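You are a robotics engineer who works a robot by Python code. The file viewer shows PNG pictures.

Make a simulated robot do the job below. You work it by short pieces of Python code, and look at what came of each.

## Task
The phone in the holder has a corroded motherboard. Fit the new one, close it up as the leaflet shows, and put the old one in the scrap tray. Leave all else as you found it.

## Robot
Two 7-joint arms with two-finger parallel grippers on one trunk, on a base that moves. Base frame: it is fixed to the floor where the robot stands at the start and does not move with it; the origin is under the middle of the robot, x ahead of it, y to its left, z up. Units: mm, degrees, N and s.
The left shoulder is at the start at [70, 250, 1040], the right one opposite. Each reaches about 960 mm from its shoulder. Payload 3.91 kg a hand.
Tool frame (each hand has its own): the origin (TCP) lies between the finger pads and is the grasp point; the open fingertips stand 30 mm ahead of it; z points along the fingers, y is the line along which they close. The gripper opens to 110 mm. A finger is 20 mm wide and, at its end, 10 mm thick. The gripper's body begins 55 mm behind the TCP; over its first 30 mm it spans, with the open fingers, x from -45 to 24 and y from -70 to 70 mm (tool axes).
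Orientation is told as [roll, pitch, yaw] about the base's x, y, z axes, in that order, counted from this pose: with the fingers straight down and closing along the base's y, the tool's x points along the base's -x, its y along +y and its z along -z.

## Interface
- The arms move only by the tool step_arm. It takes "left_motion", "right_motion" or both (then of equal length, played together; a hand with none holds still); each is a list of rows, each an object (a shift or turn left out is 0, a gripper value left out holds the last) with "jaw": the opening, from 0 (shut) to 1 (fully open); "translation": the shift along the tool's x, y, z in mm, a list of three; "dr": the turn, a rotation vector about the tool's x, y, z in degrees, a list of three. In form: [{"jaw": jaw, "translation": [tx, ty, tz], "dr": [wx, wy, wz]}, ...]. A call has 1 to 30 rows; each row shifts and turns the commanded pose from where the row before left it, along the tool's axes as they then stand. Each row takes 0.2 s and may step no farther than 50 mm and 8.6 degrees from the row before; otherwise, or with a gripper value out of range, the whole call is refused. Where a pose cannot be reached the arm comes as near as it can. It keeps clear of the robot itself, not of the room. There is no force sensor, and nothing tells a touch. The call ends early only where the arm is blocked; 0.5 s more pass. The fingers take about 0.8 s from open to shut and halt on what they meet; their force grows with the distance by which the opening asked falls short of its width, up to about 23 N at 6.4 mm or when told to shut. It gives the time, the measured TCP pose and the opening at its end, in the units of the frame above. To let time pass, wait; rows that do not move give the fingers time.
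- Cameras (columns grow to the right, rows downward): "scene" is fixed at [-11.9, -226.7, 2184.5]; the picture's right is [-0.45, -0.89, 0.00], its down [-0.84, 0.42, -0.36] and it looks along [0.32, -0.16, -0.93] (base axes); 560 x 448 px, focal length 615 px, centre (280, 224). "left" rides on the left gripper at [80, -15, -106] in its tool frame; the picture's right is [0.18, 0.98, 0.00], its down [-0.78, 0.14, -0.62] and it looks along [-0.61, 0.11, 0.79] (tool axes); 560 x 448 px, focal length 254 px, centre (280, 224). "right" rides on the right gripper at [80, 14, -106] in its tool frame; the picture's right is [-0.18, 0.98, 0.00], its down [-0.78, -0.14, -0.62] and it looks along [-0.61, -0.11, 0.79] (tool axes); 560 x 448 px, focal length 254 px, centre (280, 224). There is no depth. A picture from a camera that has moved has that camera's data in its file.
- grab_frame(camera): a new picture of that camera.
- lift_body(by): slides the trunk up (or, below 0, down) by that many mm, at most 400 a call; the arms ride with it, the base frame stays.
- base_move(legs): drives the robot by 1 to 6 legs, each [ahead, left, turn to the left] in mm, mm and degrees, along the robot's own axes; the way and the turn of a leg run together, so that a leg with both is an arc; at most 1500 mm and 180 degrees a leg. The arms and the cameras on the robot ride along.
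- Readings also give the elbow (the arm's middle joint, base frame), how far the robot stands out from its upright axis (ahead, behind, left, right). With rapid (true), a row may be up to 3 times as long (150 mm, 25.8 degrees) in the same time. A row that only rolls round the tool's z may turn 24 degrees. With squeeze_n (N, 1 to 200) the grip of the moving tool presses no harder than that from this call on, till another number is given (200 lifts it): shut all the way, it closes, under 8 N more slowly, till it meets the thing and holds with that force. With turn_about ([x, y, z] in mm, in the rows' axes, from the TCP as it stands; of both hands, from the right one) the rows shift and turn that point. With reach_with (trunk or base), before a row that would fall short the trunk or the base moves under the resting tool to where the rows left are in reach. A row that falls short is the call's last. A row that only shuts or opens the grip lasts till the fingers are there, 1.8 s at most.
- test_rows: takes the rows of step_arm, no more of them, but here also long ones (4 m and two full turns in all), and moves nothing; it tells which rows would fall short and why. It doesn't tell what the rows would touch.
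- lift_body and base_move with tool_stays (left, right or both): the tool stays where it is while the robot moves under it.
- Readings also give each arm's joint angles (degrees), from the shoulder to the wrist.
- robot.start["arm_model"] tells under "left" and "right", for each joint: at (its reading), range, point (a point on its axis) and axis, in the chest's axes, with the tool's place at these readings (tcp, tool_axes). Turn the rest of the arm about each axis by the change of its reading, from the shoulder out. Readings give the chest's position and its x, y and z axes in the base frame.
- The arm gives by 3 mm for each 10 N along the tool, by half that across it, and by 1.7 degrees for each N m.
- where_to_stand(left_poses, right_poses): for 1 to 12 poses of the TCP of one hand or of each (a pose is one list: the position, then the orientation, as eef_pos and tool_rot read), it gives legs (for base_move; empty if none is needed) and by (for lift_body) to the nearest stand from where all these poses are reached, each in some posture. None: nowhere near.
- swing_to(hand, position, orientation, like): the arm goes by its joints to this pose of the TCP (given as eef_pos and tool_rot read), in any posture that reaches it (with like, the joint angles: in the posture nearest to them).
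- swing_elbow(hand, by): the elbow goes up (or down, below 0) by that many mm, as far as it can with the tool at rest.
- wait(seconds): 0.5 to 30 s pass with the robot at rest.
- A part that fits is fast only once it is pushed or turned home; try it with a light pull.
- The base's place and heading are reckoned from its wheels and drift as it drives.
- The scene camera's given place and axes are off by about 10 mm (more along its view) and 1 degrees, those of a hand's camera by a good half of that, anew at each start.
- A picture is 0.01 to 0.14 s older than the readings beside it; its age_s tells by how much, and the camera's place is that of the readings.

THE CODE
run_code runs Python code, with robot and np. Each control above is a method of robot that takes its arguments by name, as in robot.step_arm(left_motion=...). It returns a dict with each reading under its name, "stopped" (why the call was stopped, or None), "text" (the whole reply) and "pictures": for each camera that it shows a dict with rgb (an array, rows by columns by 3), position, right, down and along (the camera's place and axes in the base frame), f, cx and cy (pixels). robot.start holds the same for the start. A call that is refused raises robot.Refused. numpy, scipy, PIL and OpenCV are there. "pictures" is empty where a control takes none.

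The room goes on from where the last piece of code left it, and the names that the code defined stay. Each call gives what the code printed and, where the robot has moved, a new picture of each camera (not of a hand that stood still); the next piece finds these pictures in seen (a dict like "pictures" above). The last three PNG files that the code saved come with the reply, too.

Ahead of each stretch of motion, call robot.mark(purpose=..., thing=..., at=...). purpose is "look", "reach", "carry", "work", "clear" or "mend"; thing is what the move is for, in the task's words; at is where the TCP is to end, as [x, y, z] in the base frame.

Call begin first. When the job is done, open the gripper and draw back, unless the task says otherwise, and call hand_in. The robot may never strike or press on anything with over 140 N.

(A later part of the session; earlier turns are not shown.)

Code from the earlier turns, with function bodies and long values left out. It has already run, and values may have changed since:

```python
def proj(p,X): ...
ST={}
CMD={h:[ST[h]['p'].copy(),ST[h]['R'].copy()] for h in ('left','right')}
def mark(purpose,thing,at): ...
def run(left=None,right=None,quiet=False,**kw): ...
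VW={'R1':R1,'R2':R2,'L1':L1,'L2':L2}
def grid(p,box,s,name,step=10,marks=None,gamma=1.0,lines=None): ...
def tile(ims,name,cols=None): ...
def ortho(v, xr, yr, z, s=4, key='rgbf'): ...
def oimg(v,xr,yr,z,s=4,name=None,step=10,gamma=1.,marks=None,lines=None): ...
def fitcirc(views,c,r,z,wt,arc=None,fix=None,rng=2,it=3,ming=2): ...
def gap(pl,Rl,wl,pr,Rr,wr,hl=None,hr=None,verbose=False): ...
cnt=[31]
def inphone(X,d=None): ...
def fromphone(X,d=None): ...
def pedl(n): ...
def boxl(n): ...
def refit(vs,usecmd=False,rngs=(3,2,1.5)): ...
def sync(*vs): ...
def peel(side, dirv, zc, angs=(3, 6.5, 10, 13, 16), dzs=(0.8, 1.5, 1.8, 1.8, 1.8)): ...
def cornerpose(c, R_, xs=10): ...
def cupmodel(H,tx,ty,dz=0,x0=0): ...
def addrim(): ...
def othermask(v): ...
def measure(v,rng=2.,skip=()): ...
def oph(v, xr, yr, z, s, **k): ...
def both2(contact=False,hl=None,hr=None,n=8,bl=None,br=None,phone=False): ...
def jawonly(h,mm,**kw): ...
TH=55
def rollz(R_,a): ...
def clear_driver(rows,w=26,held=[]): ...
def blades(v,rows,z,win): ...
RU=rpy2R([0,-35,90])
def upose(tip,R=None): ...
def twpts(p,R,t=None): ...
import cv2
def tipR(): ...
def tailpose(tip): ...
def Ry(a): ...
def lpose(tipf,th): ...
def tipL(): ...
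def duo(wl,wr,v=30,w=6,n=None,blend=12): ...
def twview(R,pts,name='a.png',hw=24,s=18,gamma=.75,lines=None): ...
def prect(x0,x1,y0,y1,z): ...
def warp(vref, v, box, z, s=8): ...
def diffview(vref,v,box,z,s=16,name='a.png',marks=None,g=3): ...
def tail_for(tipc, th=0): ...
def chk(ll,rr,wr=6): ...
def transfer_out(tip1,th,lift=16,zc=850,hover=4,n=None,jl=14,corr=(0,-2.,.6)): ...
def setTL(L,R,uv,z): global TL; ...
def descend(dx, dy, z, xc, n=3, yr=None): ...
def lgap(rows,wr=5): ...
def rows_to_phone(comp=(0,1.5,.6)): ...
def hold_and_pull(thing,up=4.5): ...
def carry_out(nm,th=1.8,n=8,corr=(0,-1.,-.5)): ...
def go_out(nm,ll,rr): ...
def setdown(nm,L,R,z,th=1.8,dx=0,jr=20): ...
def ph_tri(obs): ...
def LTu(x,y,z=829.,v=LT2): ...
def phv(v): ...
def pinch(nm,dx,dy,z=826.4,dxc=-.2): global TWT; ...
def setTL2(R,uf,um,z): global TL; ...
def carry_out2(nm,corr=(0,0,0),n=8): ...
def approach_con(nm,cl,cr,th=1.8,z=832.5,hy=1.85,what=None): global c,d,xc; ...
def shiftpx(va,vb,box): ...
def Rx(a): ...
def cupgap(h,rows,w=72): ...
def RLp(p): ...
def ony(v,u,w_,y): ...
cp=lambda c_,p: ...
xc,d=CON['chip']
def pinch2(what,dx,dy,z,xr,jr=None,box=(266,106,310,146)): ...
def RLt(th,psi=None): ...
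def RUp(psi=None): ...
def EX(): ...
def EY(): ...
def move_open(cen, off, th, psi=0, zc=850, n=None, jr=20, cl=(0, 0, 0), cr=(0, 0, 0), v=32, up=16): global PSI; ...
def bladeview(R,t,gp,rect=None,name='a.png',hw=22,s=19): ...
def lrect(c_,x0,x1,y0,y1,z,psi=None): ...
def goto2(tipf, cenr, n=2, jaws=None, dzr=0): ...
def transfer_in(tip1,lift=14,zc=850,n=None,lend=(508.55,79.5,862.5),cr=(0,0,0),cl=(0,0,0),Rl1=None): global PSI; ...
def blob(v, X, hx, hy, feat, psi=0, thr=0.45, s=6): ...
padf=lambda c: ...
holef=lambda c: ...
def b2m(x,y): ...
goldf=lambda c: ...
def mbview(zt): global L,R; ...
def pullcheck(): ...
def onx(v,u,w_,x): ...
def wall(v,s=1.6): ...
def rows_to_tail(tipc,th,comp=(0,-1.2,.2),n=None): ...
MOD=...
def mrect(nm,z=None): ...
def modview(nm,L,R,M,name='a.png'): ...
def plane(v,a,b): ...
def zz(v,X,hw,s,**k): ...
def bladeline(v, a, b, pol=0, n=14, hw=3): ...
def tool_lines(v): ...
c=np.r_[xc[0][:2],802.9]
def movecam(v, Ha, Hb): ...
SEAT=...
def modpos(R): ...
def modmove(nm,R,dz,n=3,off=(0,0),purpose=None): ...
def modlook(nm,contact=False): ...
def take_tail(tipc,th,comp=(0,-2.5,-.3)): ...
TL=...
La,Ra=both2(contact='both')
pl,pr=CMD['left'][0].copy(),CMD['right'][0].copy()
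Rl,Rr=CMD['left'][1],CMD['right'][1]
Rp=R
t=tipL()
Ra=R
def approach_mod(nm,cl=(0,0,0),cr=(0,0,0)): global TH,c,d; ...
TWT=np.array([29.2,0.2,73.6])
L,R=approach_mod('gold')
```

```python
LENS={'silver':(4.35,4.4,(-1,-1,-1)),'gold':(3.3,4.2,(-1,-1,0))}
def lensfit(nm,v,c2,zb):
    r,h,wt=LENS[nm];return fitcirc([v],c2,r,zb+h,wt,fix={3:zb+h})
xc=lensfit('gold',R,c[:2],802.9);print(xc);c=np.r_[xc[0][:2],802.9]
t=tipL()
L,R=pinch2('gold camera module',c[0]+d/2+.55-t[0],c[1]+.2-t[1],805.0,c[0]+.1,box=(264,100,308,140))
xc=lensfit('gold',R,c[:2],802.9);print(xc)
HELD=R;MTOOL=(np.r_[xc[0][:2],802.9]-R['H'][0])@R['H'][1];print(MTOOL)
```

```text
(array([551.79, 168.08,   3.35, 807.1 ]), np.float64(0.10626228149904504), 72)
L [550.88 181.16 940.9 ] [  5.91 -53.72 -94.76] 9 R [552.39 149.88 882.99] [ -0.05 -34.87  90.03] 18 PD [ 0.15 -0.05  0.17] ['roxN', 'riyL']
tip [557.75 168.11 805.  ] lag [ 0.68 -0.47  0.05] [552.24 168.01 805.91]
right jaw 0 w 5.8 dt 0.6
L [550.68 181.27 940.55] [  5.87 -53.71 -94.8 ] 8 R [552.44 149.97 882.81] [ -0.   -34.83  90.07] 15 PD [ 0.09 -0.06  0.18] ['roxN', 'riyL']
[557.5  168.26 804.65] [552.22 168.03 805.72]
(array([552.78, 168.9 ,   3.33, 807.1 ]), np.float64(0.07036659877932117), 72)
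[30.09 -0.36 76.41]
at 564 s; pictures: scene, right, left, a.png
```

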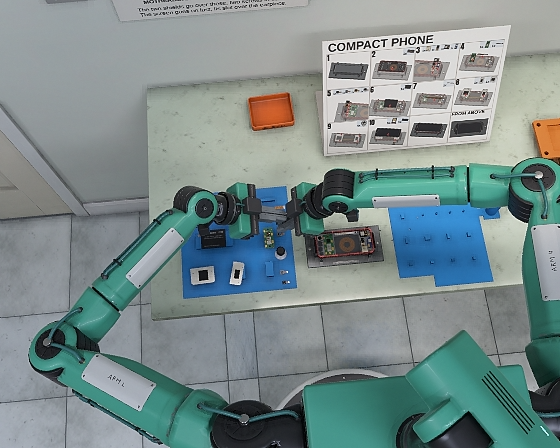

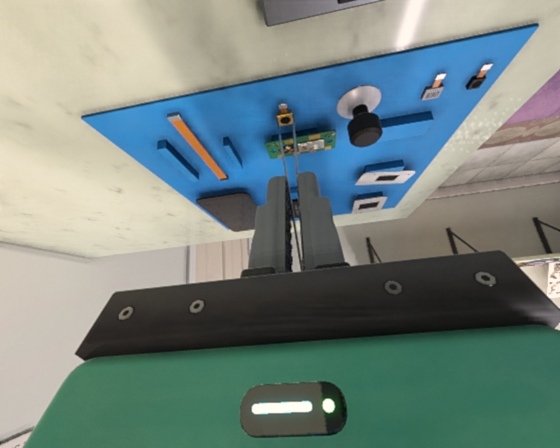

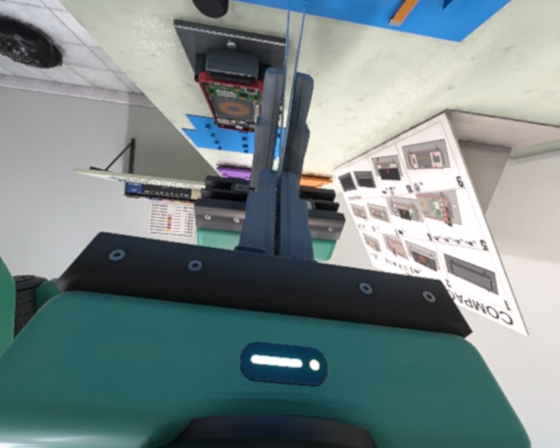

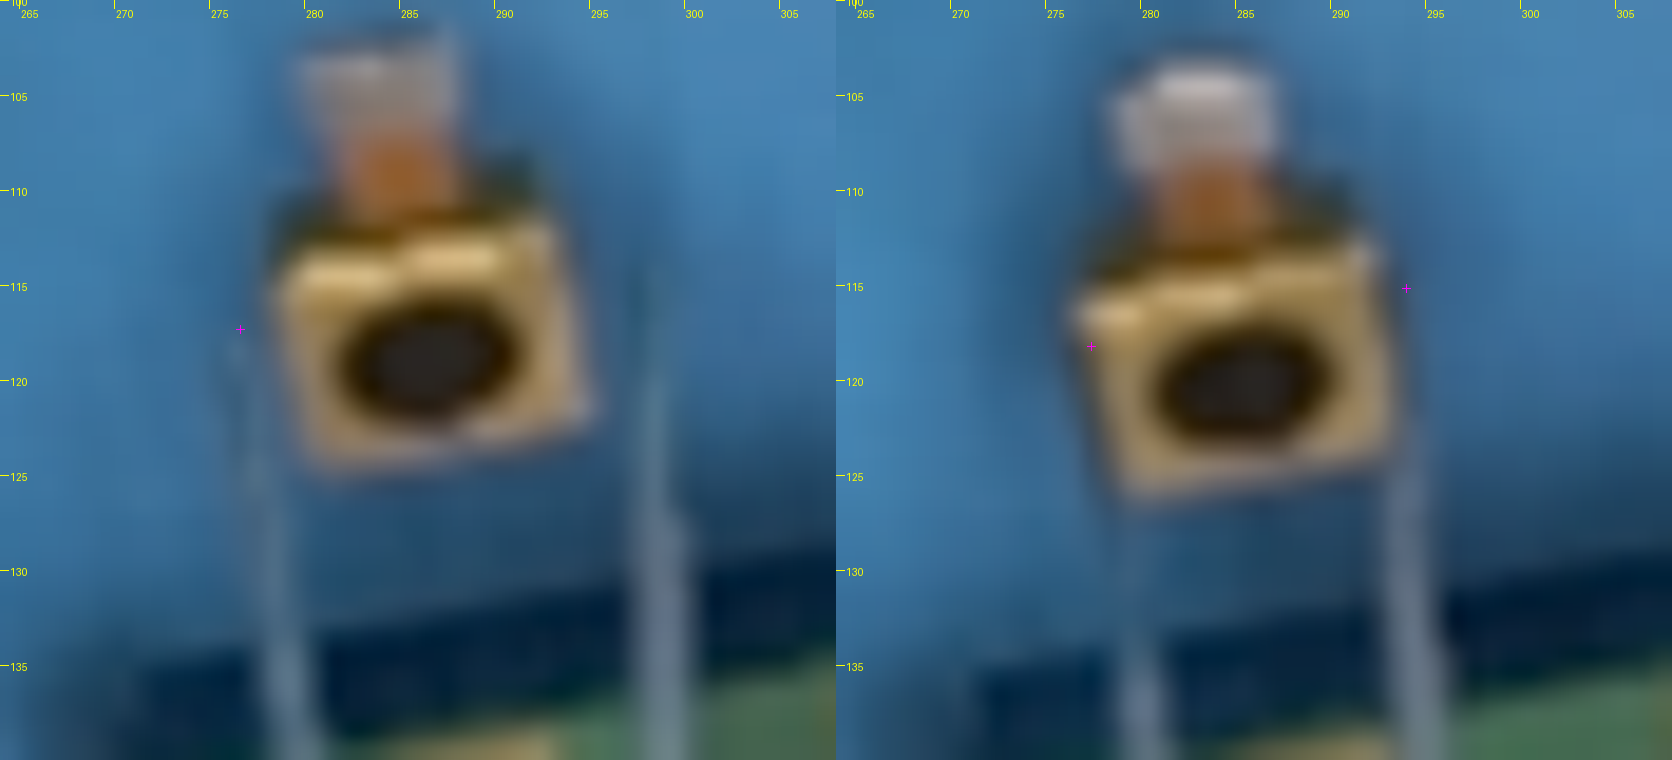

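```python
def carry_mod(nm,L,R,n=9,hover=8.0):
    sync(L,R)
    tgt=fromphone(SEAT[nm])+[0,0,hover]-RU@MTOOL+RU@TWT
    ll,rr=transfer_in(tgt,lift=14,zc=850,n=n,lend=(508.55,84.5,862.5),cr=(.5,.4,-.3),cl=(0.5,0,1.0))
    ex=np.r_[0,0,0,9*np.sin(np.linspace(0,np.pi,len(ll)-2)[1:])]
    ll=[(p+[0,dy,0],R_,j) for (p,R_,j),dy in zip(ll,ex)]
    print(len(ll),[round(gap(a[0],a[1],a[2] or 72,b[0],b[1],7)) for a,b in zip(ll,rr)],'step',max(np.linalg.norm(a[0]-b[0]) for a,b in zip(ll,ll[1:])),'cup',min(cupgap('left',ll)),min(cupgap('right',rr,7)))
    return ll,rr
ll,rr=carry_mod('gold',L,R)
mark('carry','gold camera module, to its nest in the phone',rr[-1][0])
run(left=ll,right=rr,quiet=True)
L,R=modlook('gold')
M=modpos(R);print(lensfit('gold',R,M[:2],M[2]),M)
```

```text
11 [15, 15, 15, 16, 26, 27, 20, 20, 21, 24, 25] step 36.485961289240166 cup 34.9 33.9
L [508.83  84.15 863.57] [  0.18 -53.94 -90.32] 7 R [512.89  55.76 913.35] [  0.05 -34.97  90.04] 11 PD [0.14 0.04 0.15] ['roxN', 'roxF', 'roxN', 'roxF', 'royL']
w 5.8 lag [ 0.15 -0.61  0.09] rel seat [ 0.5  -0.36  7.78] (array([ 0.75, -0.93], dtype=float32), 0.566)
(array([512.82,  74.77,   3.41, 837.68]), np.float64(0.21918486790548986), 65) [513.17  74.9  833.48]
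at 567 s; pictures: scene, right, left, a.png
```

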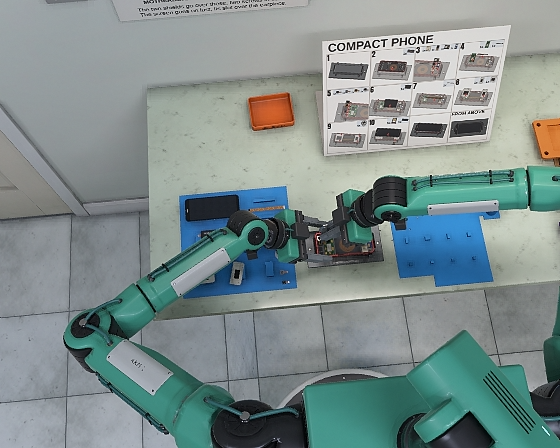

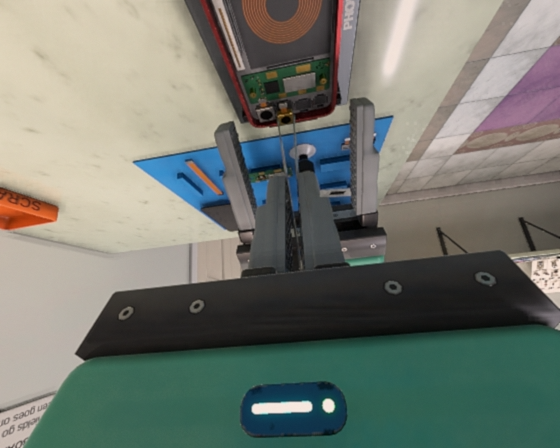

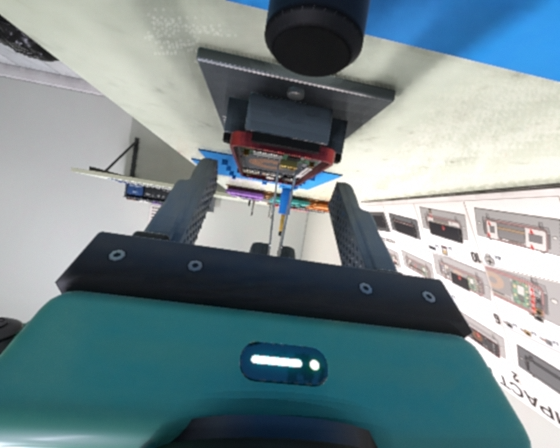

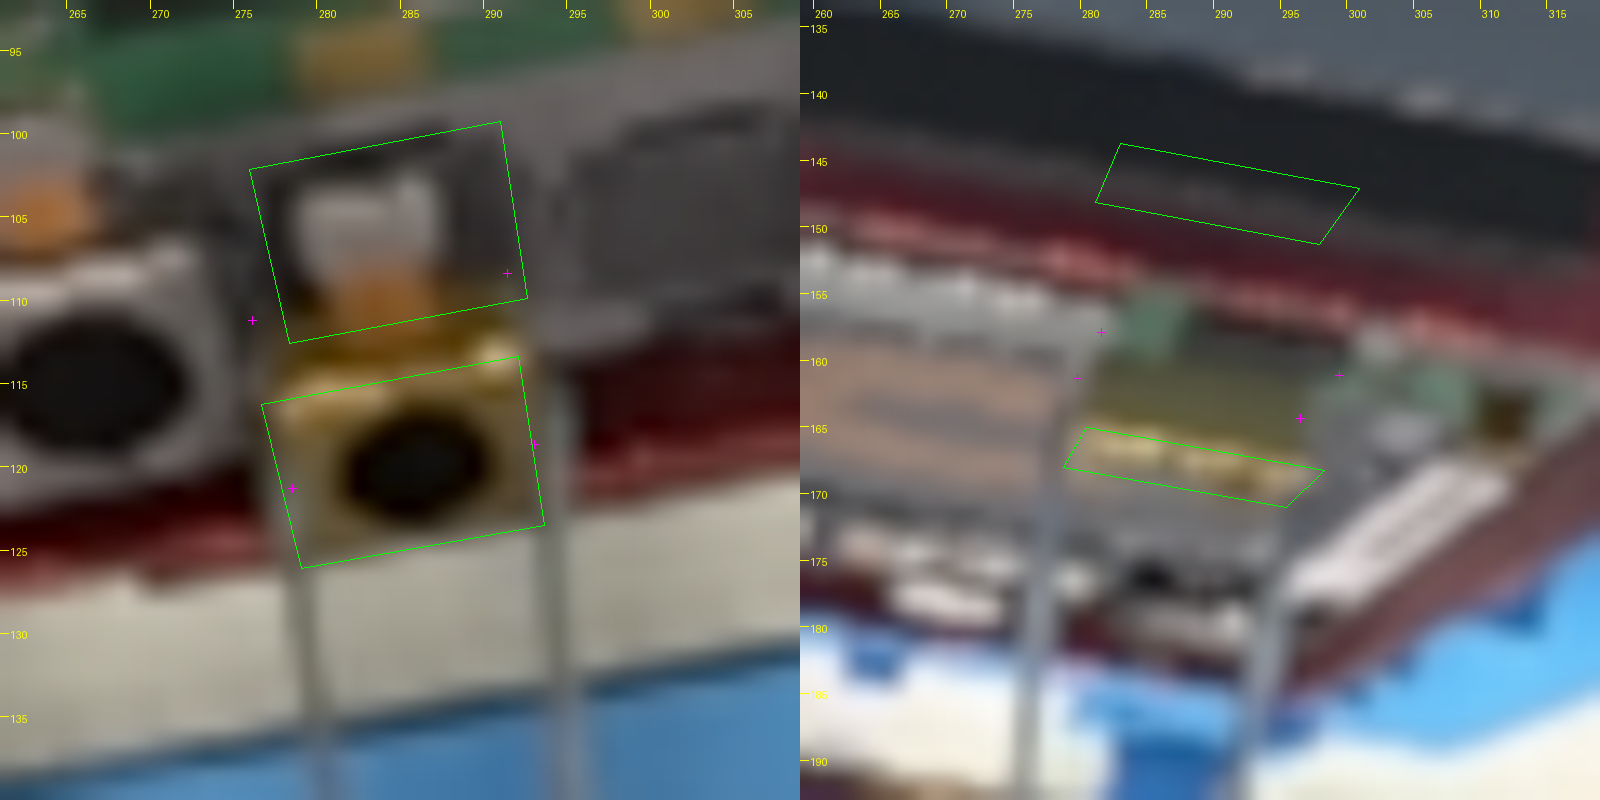

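```python
def relens(nm,R,dz=0):
    global MTOOL,HELD
    M=modpos(R)+[0,0,dz];xc=lensfit(nm,R,M[:2],M[2]);Mx=np.r_[xc[0][:2],M[2]];print('lens shift',Mx-modpos(R),xc[1:]);MTOOL=(Mx-R['H'][0])@R['H'][1];HELD=R
    print('rel seat',inphone(Mx)-SEAT[nm])
relens('gold',R,.25)
sync(L,R)
modmove('gold',R,1.7,off=(0,.3))
L,R=modlook('gold');relens('gold',R)
```

```text
lens shift [-0.37 -0.43  0.25] (np.float64(0.2180223633800272), 65)
rel seat [ 0.12 -0.8   8.03]
L [508.75  84.01 864.09] [  0.22 -53.95 -90.33] 6 R [512.69  56.98 907.49] [ -0.01 -34.94  90.08] 11 PD [0.17 0.03 0.15] ['roxN', 'roxN', 'roxF', 'royL']
w 5.8 lag [-0.07  0.12  0.48] rel seat [-0.04  0.4   2.17] (array([ 0.14, -0.09], dtype=float32), 0.35)
lens shift [-0.03 -0.19  0.  ] (np.float64(0.17859780250493218), 72)
rel seat [-0.07  0.21  2.17]
at 568 s; pictures: scene, right, a.png
```

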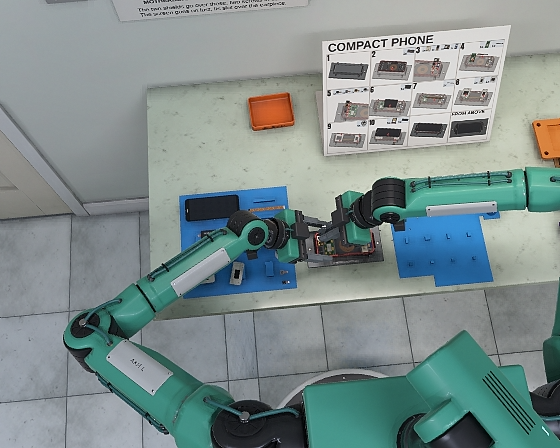

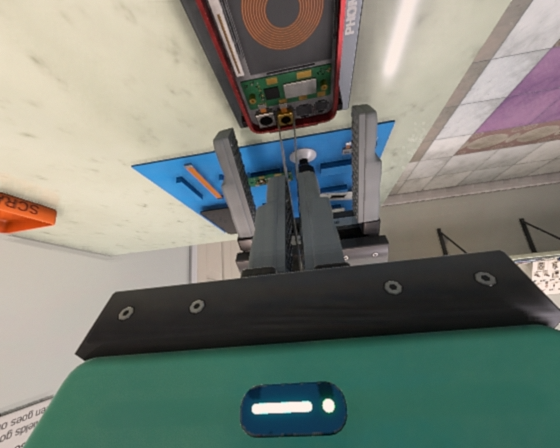

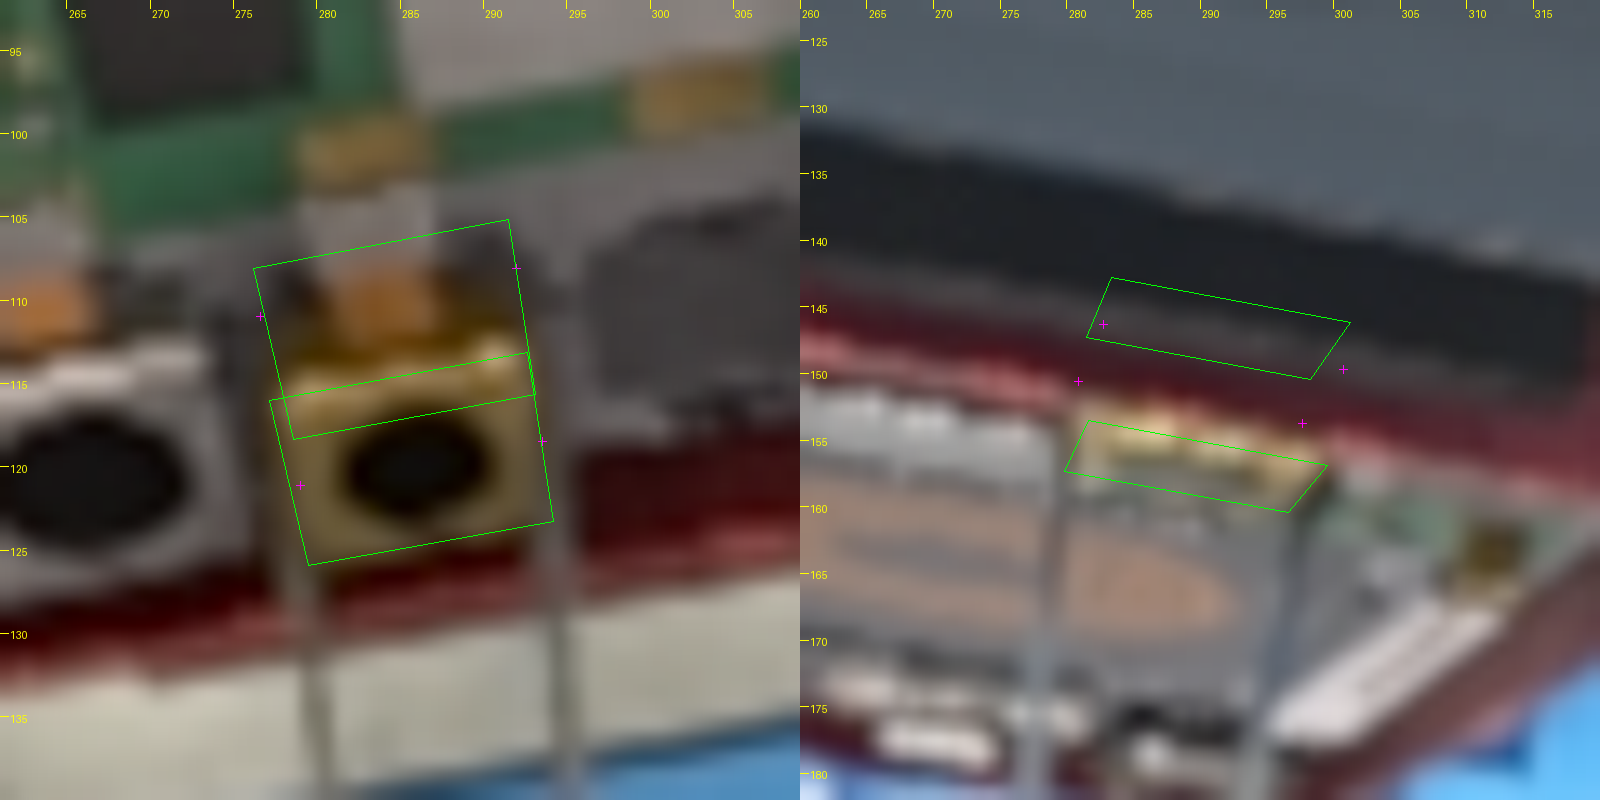

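```python
sync(L,R)
mark('work','gold camera module, pushed home',CMD['right'][0]+[0,0,-2.2])
modmove('gold',R,-2.3,n=4,off=(0,0))
L,R=modlook('gold',contact=True)
print(lensfit('gold',phv(R),(512.7,75.2),825.8),'seated was 512.68,74.97')
```

```text
L [508.61  84.14 864.21] [  0.23 -53.95 -90.35] 6 R [512.8   56.52 905.31] [ -0.05 -35.13  90.1 ] 11 PD [0.14 0.03 0.15] ['roxN', 'roxN', 'roxF', 'royL']
w 5.8 lag [ 0.03 -0.24  2.28] rel seat [0.1  0.02 0.05] (array([ 0.03, -0.03], dtype=float32), 0.969)
(array([512.8 ,  75.14,   3.34, 830.  ]), np.float64(0.1662432889451031), 72) seated was 512.68,74.97
at 569 s; pictures: scene, a.png
```

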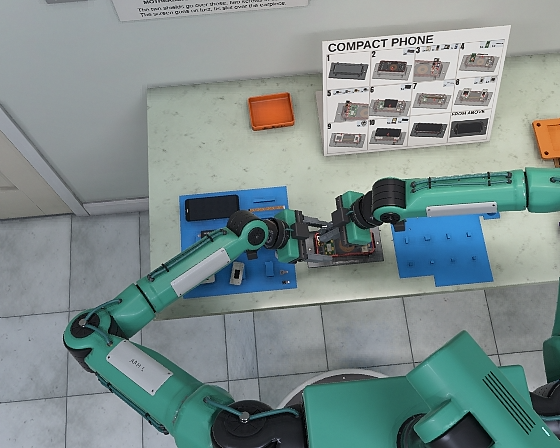

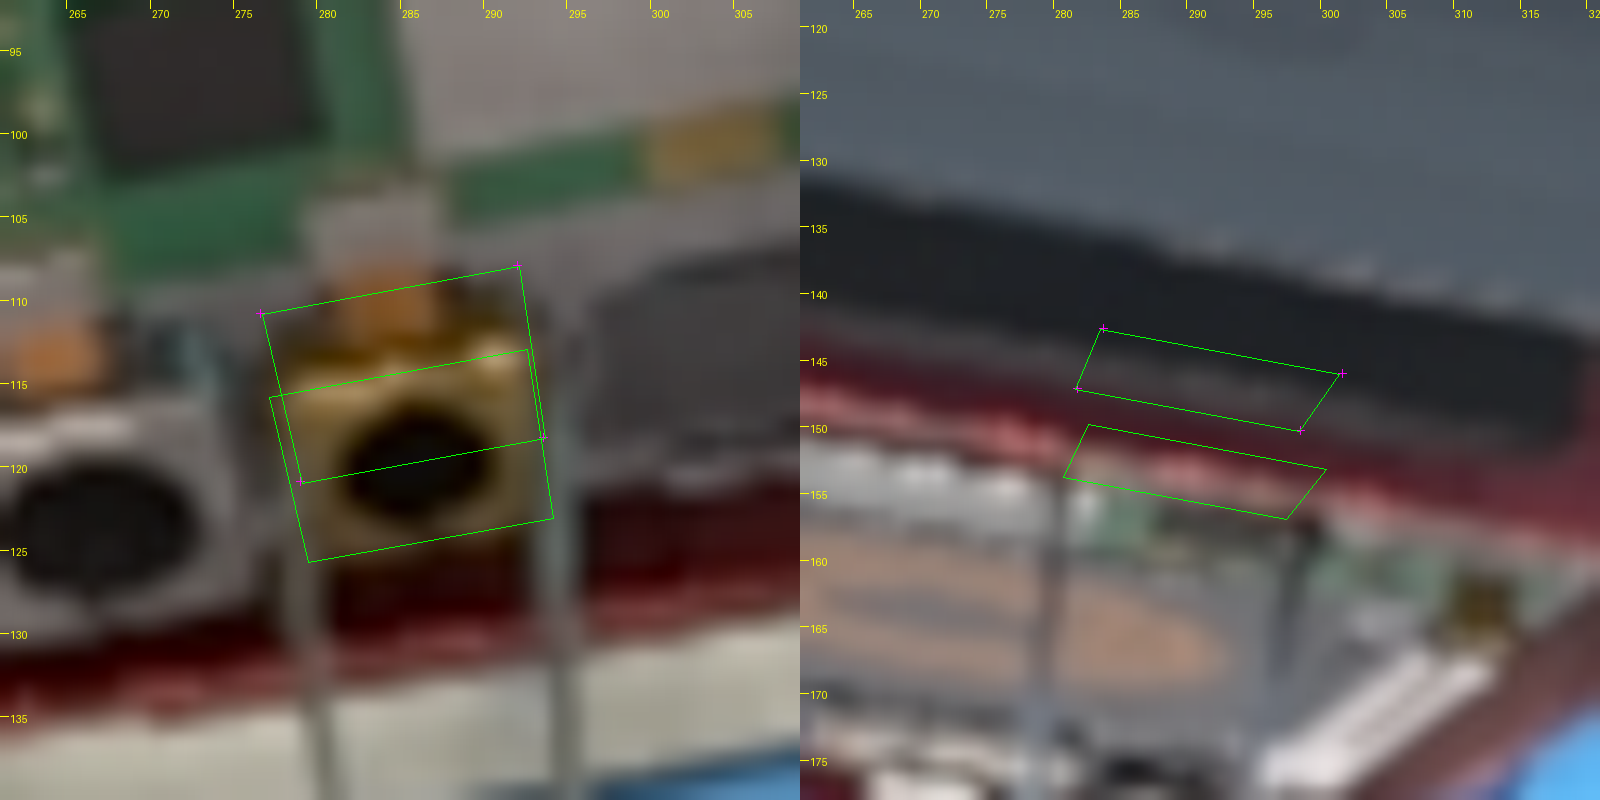

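```python
def pull_and_tail(nm,R,ztip,th,up=4.2,dx=None):
    M=modpos(R);Mt=(M-R['H'][0])@R['H'][1];dx=2*(Mt[1]+.1) if dx is None else dx
    tipc=M+[dx,0,ztip];ll=rows_to_tail(tipc,th,comp=(0,-3,-.3));pr=CMD['right'][0].copy();Rr=CMD['right'][1]
    rr=[(pr+[0,0,up*f],Rr,None) for f in (.3,.6,.85,1)]
    print([round(gap(a[0],a[1],a[2],pr+[0,0,up],Rr,7)) for a in ll])
    mark('work','light pull on the %s module; left to the tweezers\' tail'%nm,rr[-1][0])
    run(left=ll,right=rr,quiet=True)
    La,Ra=both2(contact='right');print('arrive',La['H'][0]-CMD['left'][0],'right rose',Ra['H'][0]-R['H'][0])
    print('module',shiftpx(R,Ra,(280,110,293,125)),'board',shiftpx(R,Ra,(262,80,320,102)),'mat',shiftpx(R,Ra,(140,150,220,190)))
    tile([grid(v,(246,86,326,166),9,None,step=10,gamma=.7) for v in (R,Ra)]+[grid(La,(250,140,330,220),9,None,step=10,gamma=.55)],'a.png')
    return La,Ra
sync(L);Rp=R
La,Ra=pull_and_tail('gold',R,1.7,3.2)
```

```text
[19, 19, 11, 17, 24, 18]
L [512.16  91.21 963.79] [  5.47 -54.06 -94.37] 7 R [513.02  56.26 906.48] [  0.01 -34.92  90.05] 13 PD [0.17 0.01 0.16] ['roxN', 'roxF', 'royR', 'roxN', 'roxF', 'royL']
arrive [ 0.51  0.56 -0.03] right rose [ 0.22 -0.26  1.18]
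module (array([-0.11,  0.2 ], dtype=float32), 0.888) board (array([ 0.63, -0.69], dtype=float32), 0.934) mat (array([ 0.45, -0.19], dtype=float32), 0.969)
at 570 s; pictures: scene, left
```

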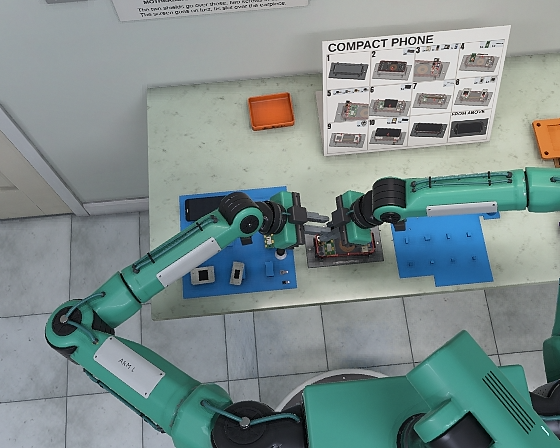

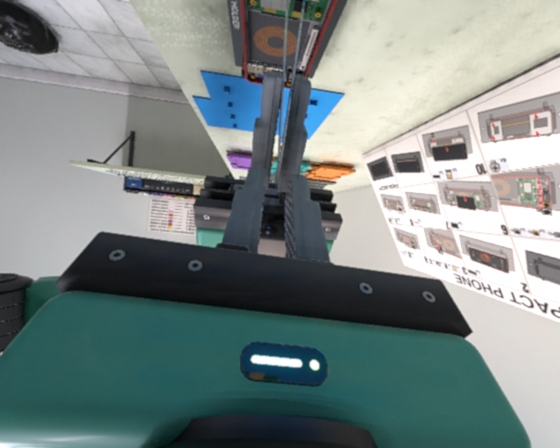

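```python
tile([grid(v,(246,86,326,166),7,None,step=10,gamma=.7) for v in (Rp,Ra)]+[grid(La,(250,140,330,220),7,None,step=10,gamma=.55)],'c.png')
for nm_,b in (('silver',(256,112,275,131)),('boss',(246,96,262,112)),('can',(284,84,312,102)),('plate',(232,100,246,135)),('matedge',(200,138,245,156))):
    print(nm_,shiftpx(Rp,Ra,b))
print(lensfit('gold',phv(Ra),(512.7,75.2),825.8),lensfit('silver',phv(Ra),(526,75.2),825.8),lensfit('silver',phv(Rp),(526,75.2),825.8))
```

```text
silver (array([ 0.19, -0.79], dtype=float32), 0.947)
boss (array([ 0.15, -0.92], dtype=float32), 0.929)
can (array([ 0.67, -0.6 ], dtype=float32), 0.872)
plate (array([ 0.38, -0.39], dtype=float32), 0.925)
matedge None
(array([513.  ,  75.91,   3.37, 830.  ]), np.float64(0.1577742327965832), 72) (array([525.87,  75.19,   4.34, 830.2 ]), np.float64(0.10424460966255733), 72) (array([525.88,  75.23,   4.34, 830.2 ]), np.float64(0.14827116888314862), 72)
at 570 s; pictures: c.png
```

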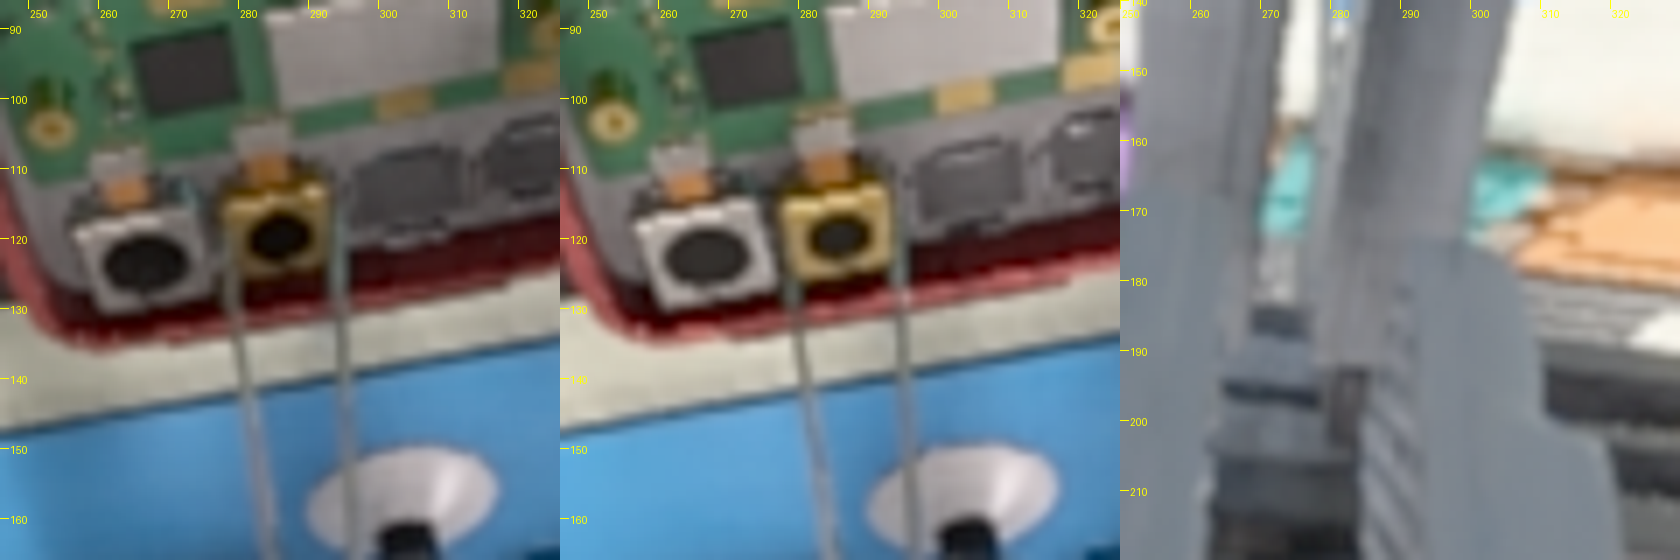

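```python
sync(La,Ra)
pl,Rl=CMD['left'][0].copy(),CMD['left'][1];q=pl+[.5,0,0]
run(left=[(q,Rl,8),(q,Rl,0),(q,Rl,0)],quiet=True);print(ST['left']['w'])
assert .5<ST['left']['w']<2.5
Lb,Rb=both2(contact='both');sync(Lb,Rb);print(inphone(modpos(Rb))-SEAT['gold'])
TL=(modpos(Rb)+[5.1,-.3,1.6]-CMD['left'][0])@CMD['left'][1];print(TL,tipL())
pl,pr=CMD['left'][0].copy(),CMD['right'][0].copy();Rr=CMD['right'][1]
mark('work','push the gold camera module home',pr)
run(left=[(pl,Rl,None)]*2+[(pl+[0,0,.4],Rl,None)],right=[(pr,Rr,11),(pr,Rr,11),(pr+[0,0,.4],Rr,11)],quiet=True)
jawonly('right',0)
La,Ra=both2(contact='both');print('tips',La['H'][0]+La['H'][1]@TL,lensfit('gold',phv(Ra),(512.7,75.2),825.8))
pl,pr=CMD['left'][0].copy(),CMD['right'][0].copy()
run(left=[(pl+[0,0,-z],Rl,None) for z in (.9,1.8,1.8)],right=[(pr+[0,0,-z],Rr,None) for z in (1,2.1,2.1)],quiet=True)
L,R=both2(contact='both');print('moved',L['H'][0]-La['H'][0],R['H'][0]-Ra['H'][0],lensfit('gold',phv(R),(512.7,75.2),825.8))
tile([grid(v,(266,96,310,140),18,None,step=5,gamma=.7) for v in (Ra,R)],'d.png')
```

```text
1.2
L [512.84  90.7  962.91] [  5.12 -53.73 -94.14] 7 R [513.32  56.49 906.55] [  0.   -34.84  90.01] 14 PD [ 0.16 -0.02  0.16] ['roxN', 'roxF', 'royR', 'roxN', 'roxF', 'royL']
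[ 0.58 -0.37  1.19]
[99.32 -1.98 92.15] [518.37  74.52 828.49]
right jaw 0 w 5.7 dt 0.6
L [512.53  90.53 962.97] [  5.18 -53.69 -94.21] 7 R [513.37  56.43 907.26] [  0.14 -34.84  89.93] 14 PD [ 0.16 -0.01  0.15] ['roxN', 'roxF', 'royR', 'roxN', 'roxF', 'royL']
tips [517.74  74.81 828.48] (array([512.82,  74.81,   3.31, 830.  ]), np.float64(0.08371786896729505), 72)
L [511.82  90.94 963.02] [  5.27 -53.71 -94.25] 7 R [512.81  56.81 907.12] [ -0.19 -34.99  90.15] 13 PD [0.08 0.   0.17] ['roxN', 'roxF', 'royR', 'roxN', 'roxF', 'royL']
moved [-0.7   0.41  0.05] [-0.56  0.38 -0.14] (array([512.65,  75.24,   3.27, 830.  ]), np.float64(0.07595125707349082), 72)
at 574 s; pictures: scene, left, d.png
```

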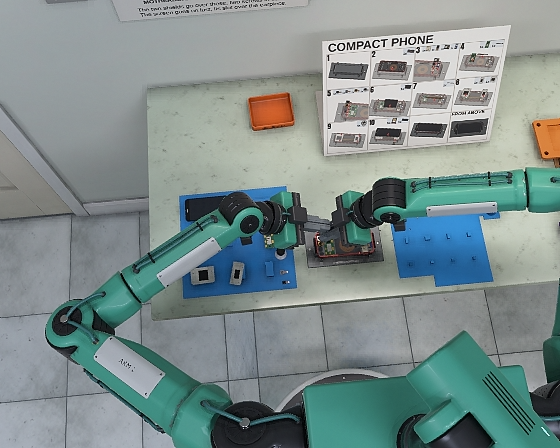

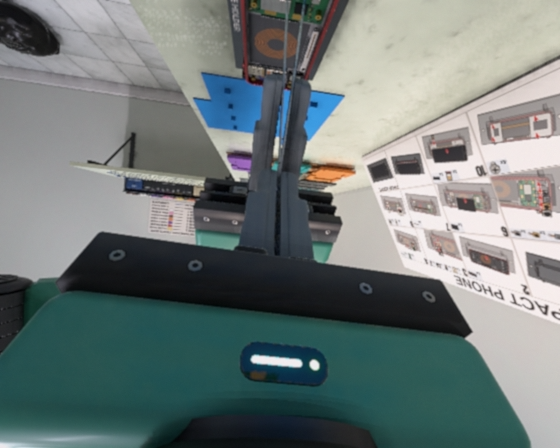

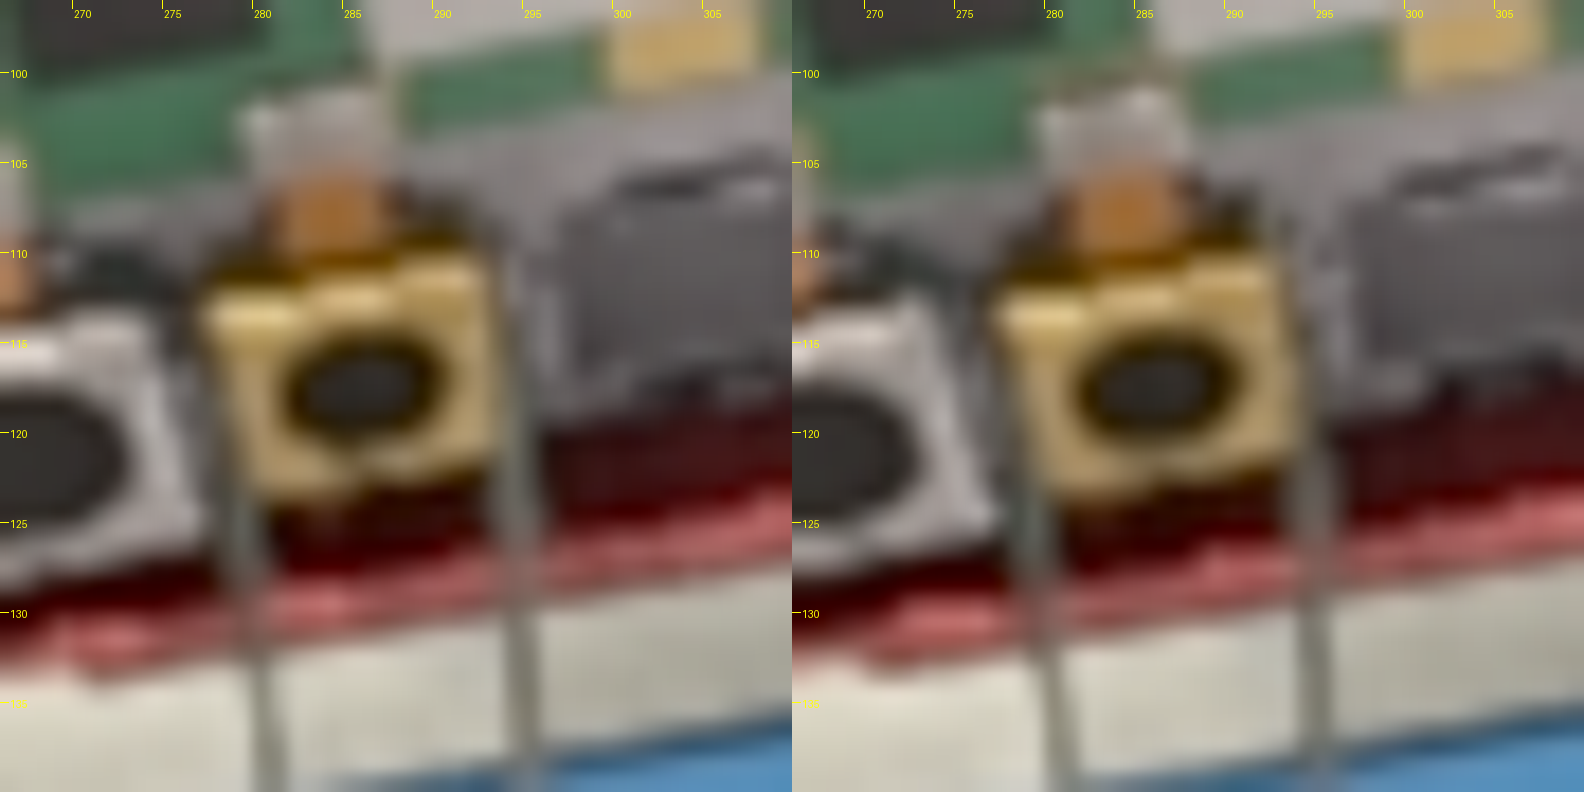

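```python
Rp=R
mark('work','light pull on the gold camera module',pr+[0,0,2])
run(left=[(pl+[0,0,z],Rl,None) for z in (0,1.2,2.)],right=[(pr+[0,0,z],Rr,None) for z in (0,1.4,2.4)],quiet=True)
L,R=both2(contact='both');print('moved',L['H'][0]-La['H'][0],R['H'][0]-Ra['H'][0])
g=lambda v:(lensfit('gold',phv(v),(512.7,75.8),825.8)[0][:2],lensfit('silver',phv(v),(526,75.8),825.8)[0][:2])
print(g(Rp),g(R))
for nm_,b in (('gold',(280,109,293,123)),('silver',(256,112,275,131)),('boss',(246,96,262,112)),('can',(284,84,312,102)),('plate',(232,100,246,135))):
    print(nm_,shiftpx(Rp,R,b))
tile([grid(v,(236,86,326,156),9,None,step=10,gamma=.7) for v in (Rp,R)],'e.png')
```

```text
L [511.68  91.16 965.04] [  5.22 -53.8  -94.15] 7 R [512.92  57.62 909.18] [ -0.17 -34.99  90.13] 14 PD [ 0.22 -0.    0.17] ['roxN', 'roxF', 'royR', 'roxN', 'roxF']
moved [-0.84  0.64  2.07] [-0.46  1.19  1.91]
(array([512.65,  75.24]), array([525.86,  75.27])) (array([512.8 ,  78.55]), array([526.23,  78.53]))
gold (array([-0.15, -0.07], dtype=float32), 0.98)
silver (array([-0.15, -0.03], dtype=float32), 0.991)
boss (array([-0.15, -0.43], dtype=float32), 0.945)
can (array([-0.13, -0.17], dtype=float32), 0.965)
plate (array([-0.16, -2.44], dtype=float32), 0.985)
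at 575 s; pictures: scene, e.png
```

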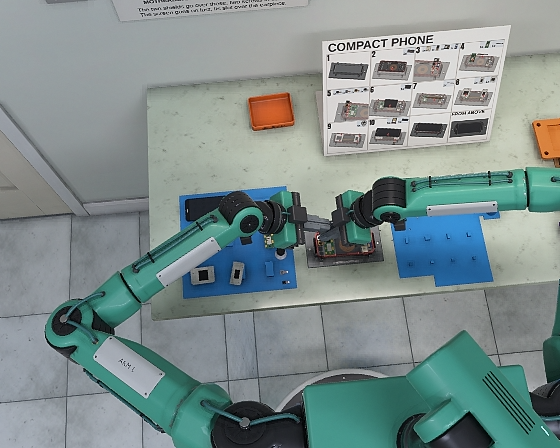

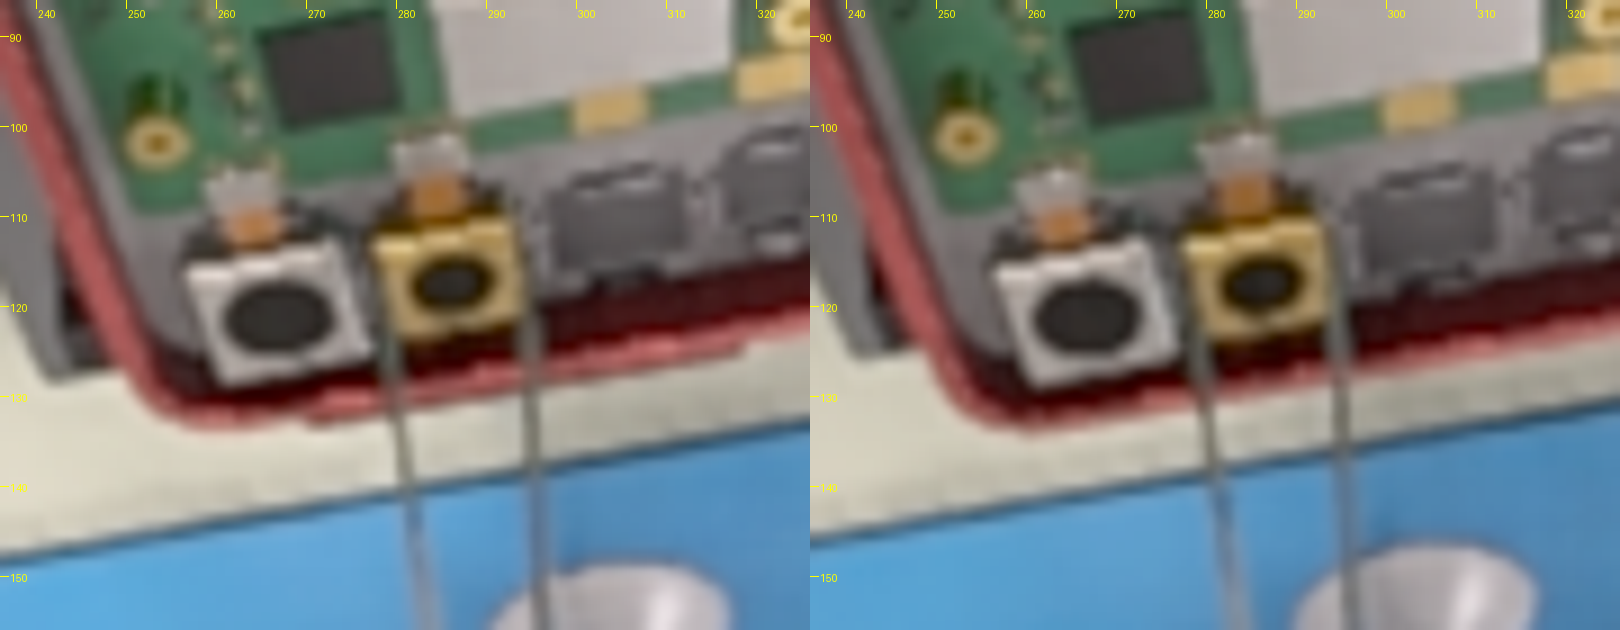

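```python
mark('clear','gold camera module, let go',pr)
run(left=[(pl+[0,0,z],Rl,None) for z in (.8,-.2,-.2,-.2)],right=[(pr+[0,0,z],Rr,j) for z,j in ((1,None),(-.2,None),(-.2,20),(-.2,20))],quiet=True)
L,R=both2();print(g(R))
sync(L,R);t=tipL();print(t)
bladeview(R,t,13.8,name='b.png')
v0=phv(VW['R217']);v1=phv(R)
tile([oimg(v,(481,537),(42,70),826.8,14,step=5,gamma=.7) for v in (v0,v1)],'c.png')
```

```text
L [512.    91.02 963.32] [  5.26 -53.71 -94.23] 8 R [513.05  56.44 907.43] [ -0.02 -34.91  90.05] 14 PD [0.13 0.01 0.16] ['roxN', 'roxF', 'royR', 'roxN', 'roxF', 'royL']
(array([512.62,  75.16]), array([525.86,  75.21]))
[517.54  74.85 828.9 ]
at 576 s; pictures: scene, right, b.png, c.png
```

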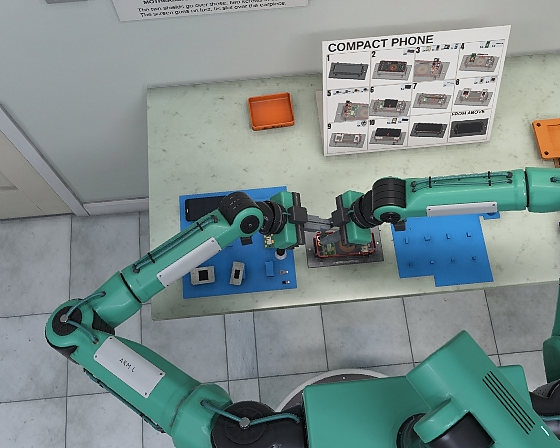

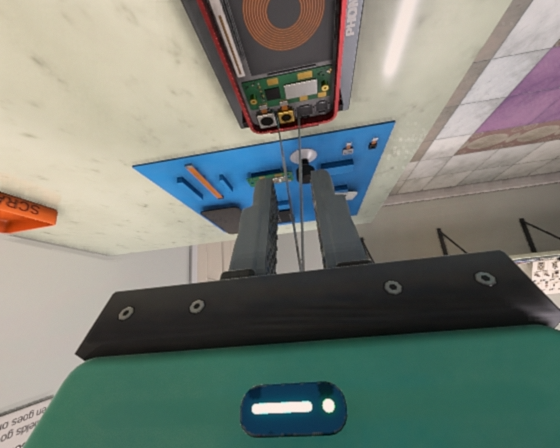

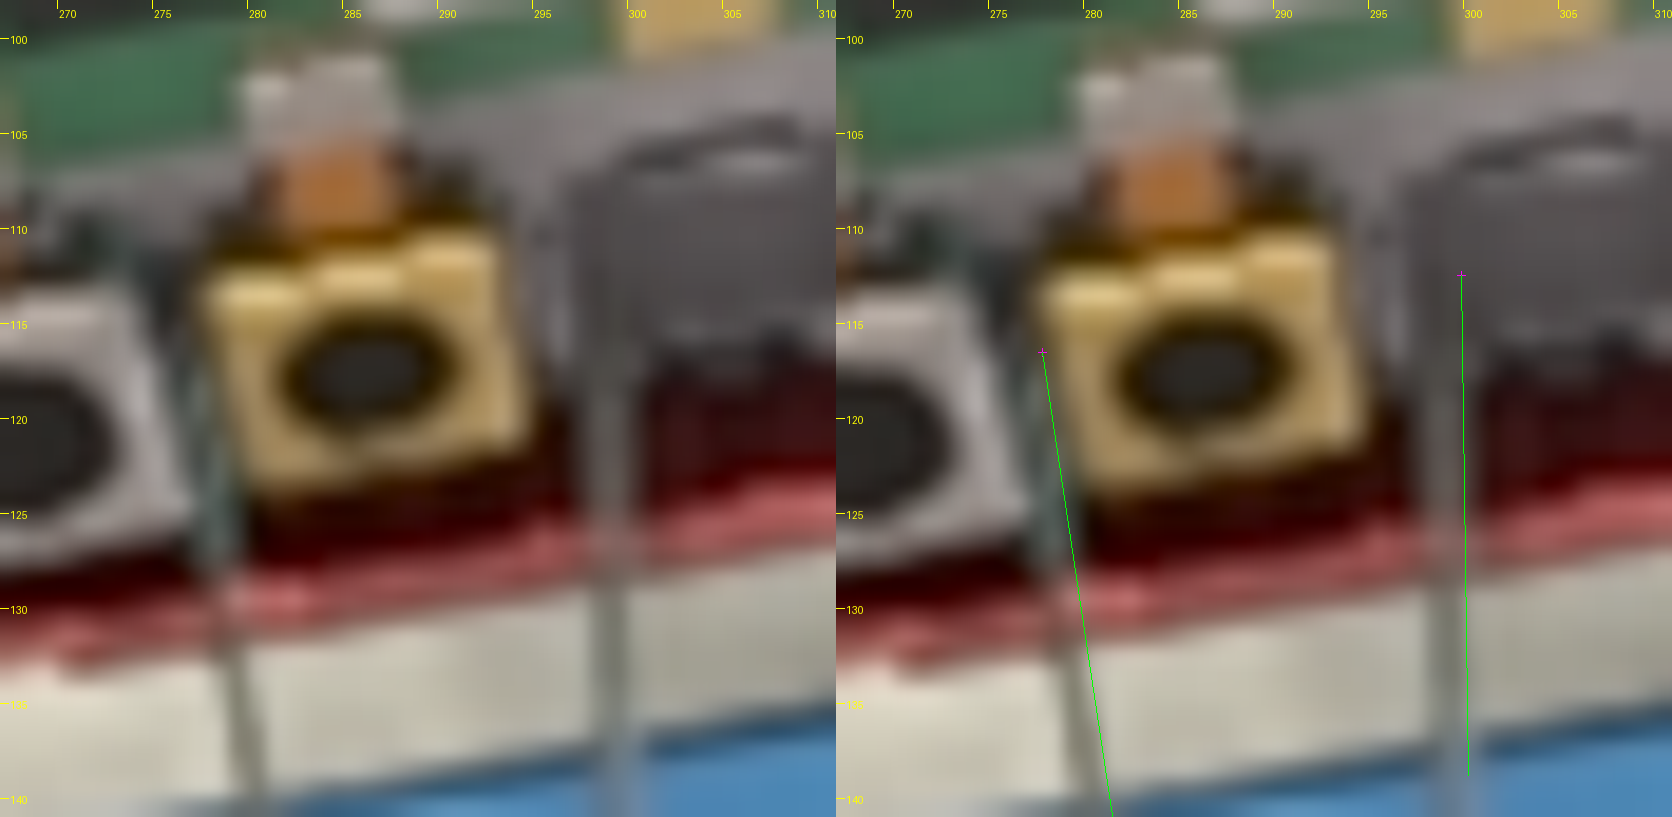

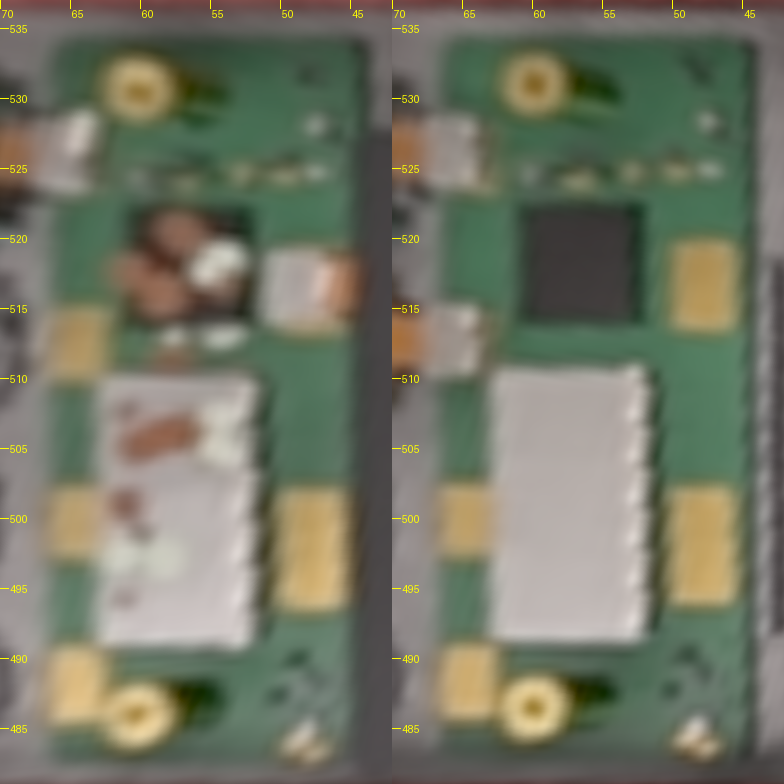

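```python
def oshift(va,vb,xr,yr,z,s=8):
    a=ortho(phv(va),xr,yr,z,s).mean(-1).astype(np.float32);b=ortho(phv(vb),xr,yr,z,s).mean(-1).astype(np.float32)
    a=cv2.GaussianBlur(a,(0,0),2);b=cv2.GaussianBlur(b,(0,0),2);M_=np.eye(2,3,dtype=np.float32)
    try: cc,M_=cv2.findTransformECC(a,b,M_,cv2.MOTION_TRANSLATION,(3,100,1e-5),None,1)
    except cv2.error: return None
    return (round(-M_[1,2]/s,2),round(-M_[0,2]/s,2),round(cc,2))
news=[v for k,v in VW.items() if k[0]=='R' and k[1:].isdigit() and int(k[1:])>cnt[0]-7][-6:]
for va in (VW['R209'],VW['R217'],VW['R218']):
  for vb in news[:1]+news[-1:]:
    print('ribpad',oshift(va,vb,(491,505),(45,51.5),826.8),'earpad',oshift(va,vb,(495,504),(63.3,69),826.8),'bossA',oshift(va,vb,(526.5,533.5),(52,59),830.5),'bossB',oshift(va,vb,(483.5,490.5),(52,58.5),830.5),'nests',oshift(va,vb,(483,497),(69,80),826),'silver',oshift(va,vb,(519,528),(70,80),830))
```

```text
ribpad (np.float32(0.14), np.float32(-0.01), 0.98) earpad (np.float32(0.13), np.float32(0.15), 0.94) bossA (np.float32(-0.09), np.float32(0.25), 0.98) bossB (np.float32(0.05), np.float32(0.17), 0.98) nests (np.float32(0.14), np.float32(0.03), 0.94) silver (np.float32(0.02), np.float32(0.24), 0.98)
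ribpad (np.float32(0.16), np.float32(0.05), 0.98) earpad (np.float32(0.17), np.float32(0.15), 0.93) bossA (np.float32(-0.03), np.float32(0.2), 0.95) bossB (np.float32(0.04), np.float32(0.2), 0.99) nests (np.float32(0.06), np.float32(-0.02), 0.93) silver (np.float32(-0.08), np.float32(0.22), 0.98)
ribpad (np.float32(0.32), np.float32(0.01), 0.98) earpad (np.float32(0.24), np.float32(0.02), 0.91) bossA (np.float32(-0.06), np.float32(0.3), 0.94) bossB (np.float32(0.13), np.float32(0.16), 0.98) nests (np.float32(0.44), np.float32(-0.02), 0.83) silver (np.float32(0.06), np.float32(0.19), 0.98)
ribpad (np.float32(0.39), np.float32(0.07), 0.97) earpad (np.float32(0.27), np.float32(0.01), 0.93) bossA (np.float32(-0.02), np.float32(0.26), 0.92) bossB (np.float32(0.12), np.float32(0.17), 0.97) nests (np.float32(0.38), np.float32(-0.03), 0.89) silver (np.float32(-0.03), np.float32(0.19), 0.97)
ribpad (np.float32(0.29), np.float32(0.19), 0.96) earpad (np.float32(0.23), np.float32(0.38), 0.97) bossA (np.float32(-0.07), np.float32(0.41), 0.95) bossB (np.float32(0.11), np.float32(0.26), 0.98) nests (np.float32(0.38), np.float32(-0.09), 0.83) silver (np.float32(0.05), np.float32(0.3), 0.97)
ribpad (np.float32(0.34), np.float32(0.21), 0.98) earpad (np.float32(0.27), np.float32(0.39), 0.96) bossA (np.float32(-0.03), np.float32(0.36), 0.94) bossB (np.float32(0.1), np.float32(0.27), 0.98) nests (np.float32(0.24), np.float32(-0.15), 0.85) silver (np.float32(-0.06), np.float32(0.25), 0.98)
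at 576 s; pictures: none, as the robot has not moved
```

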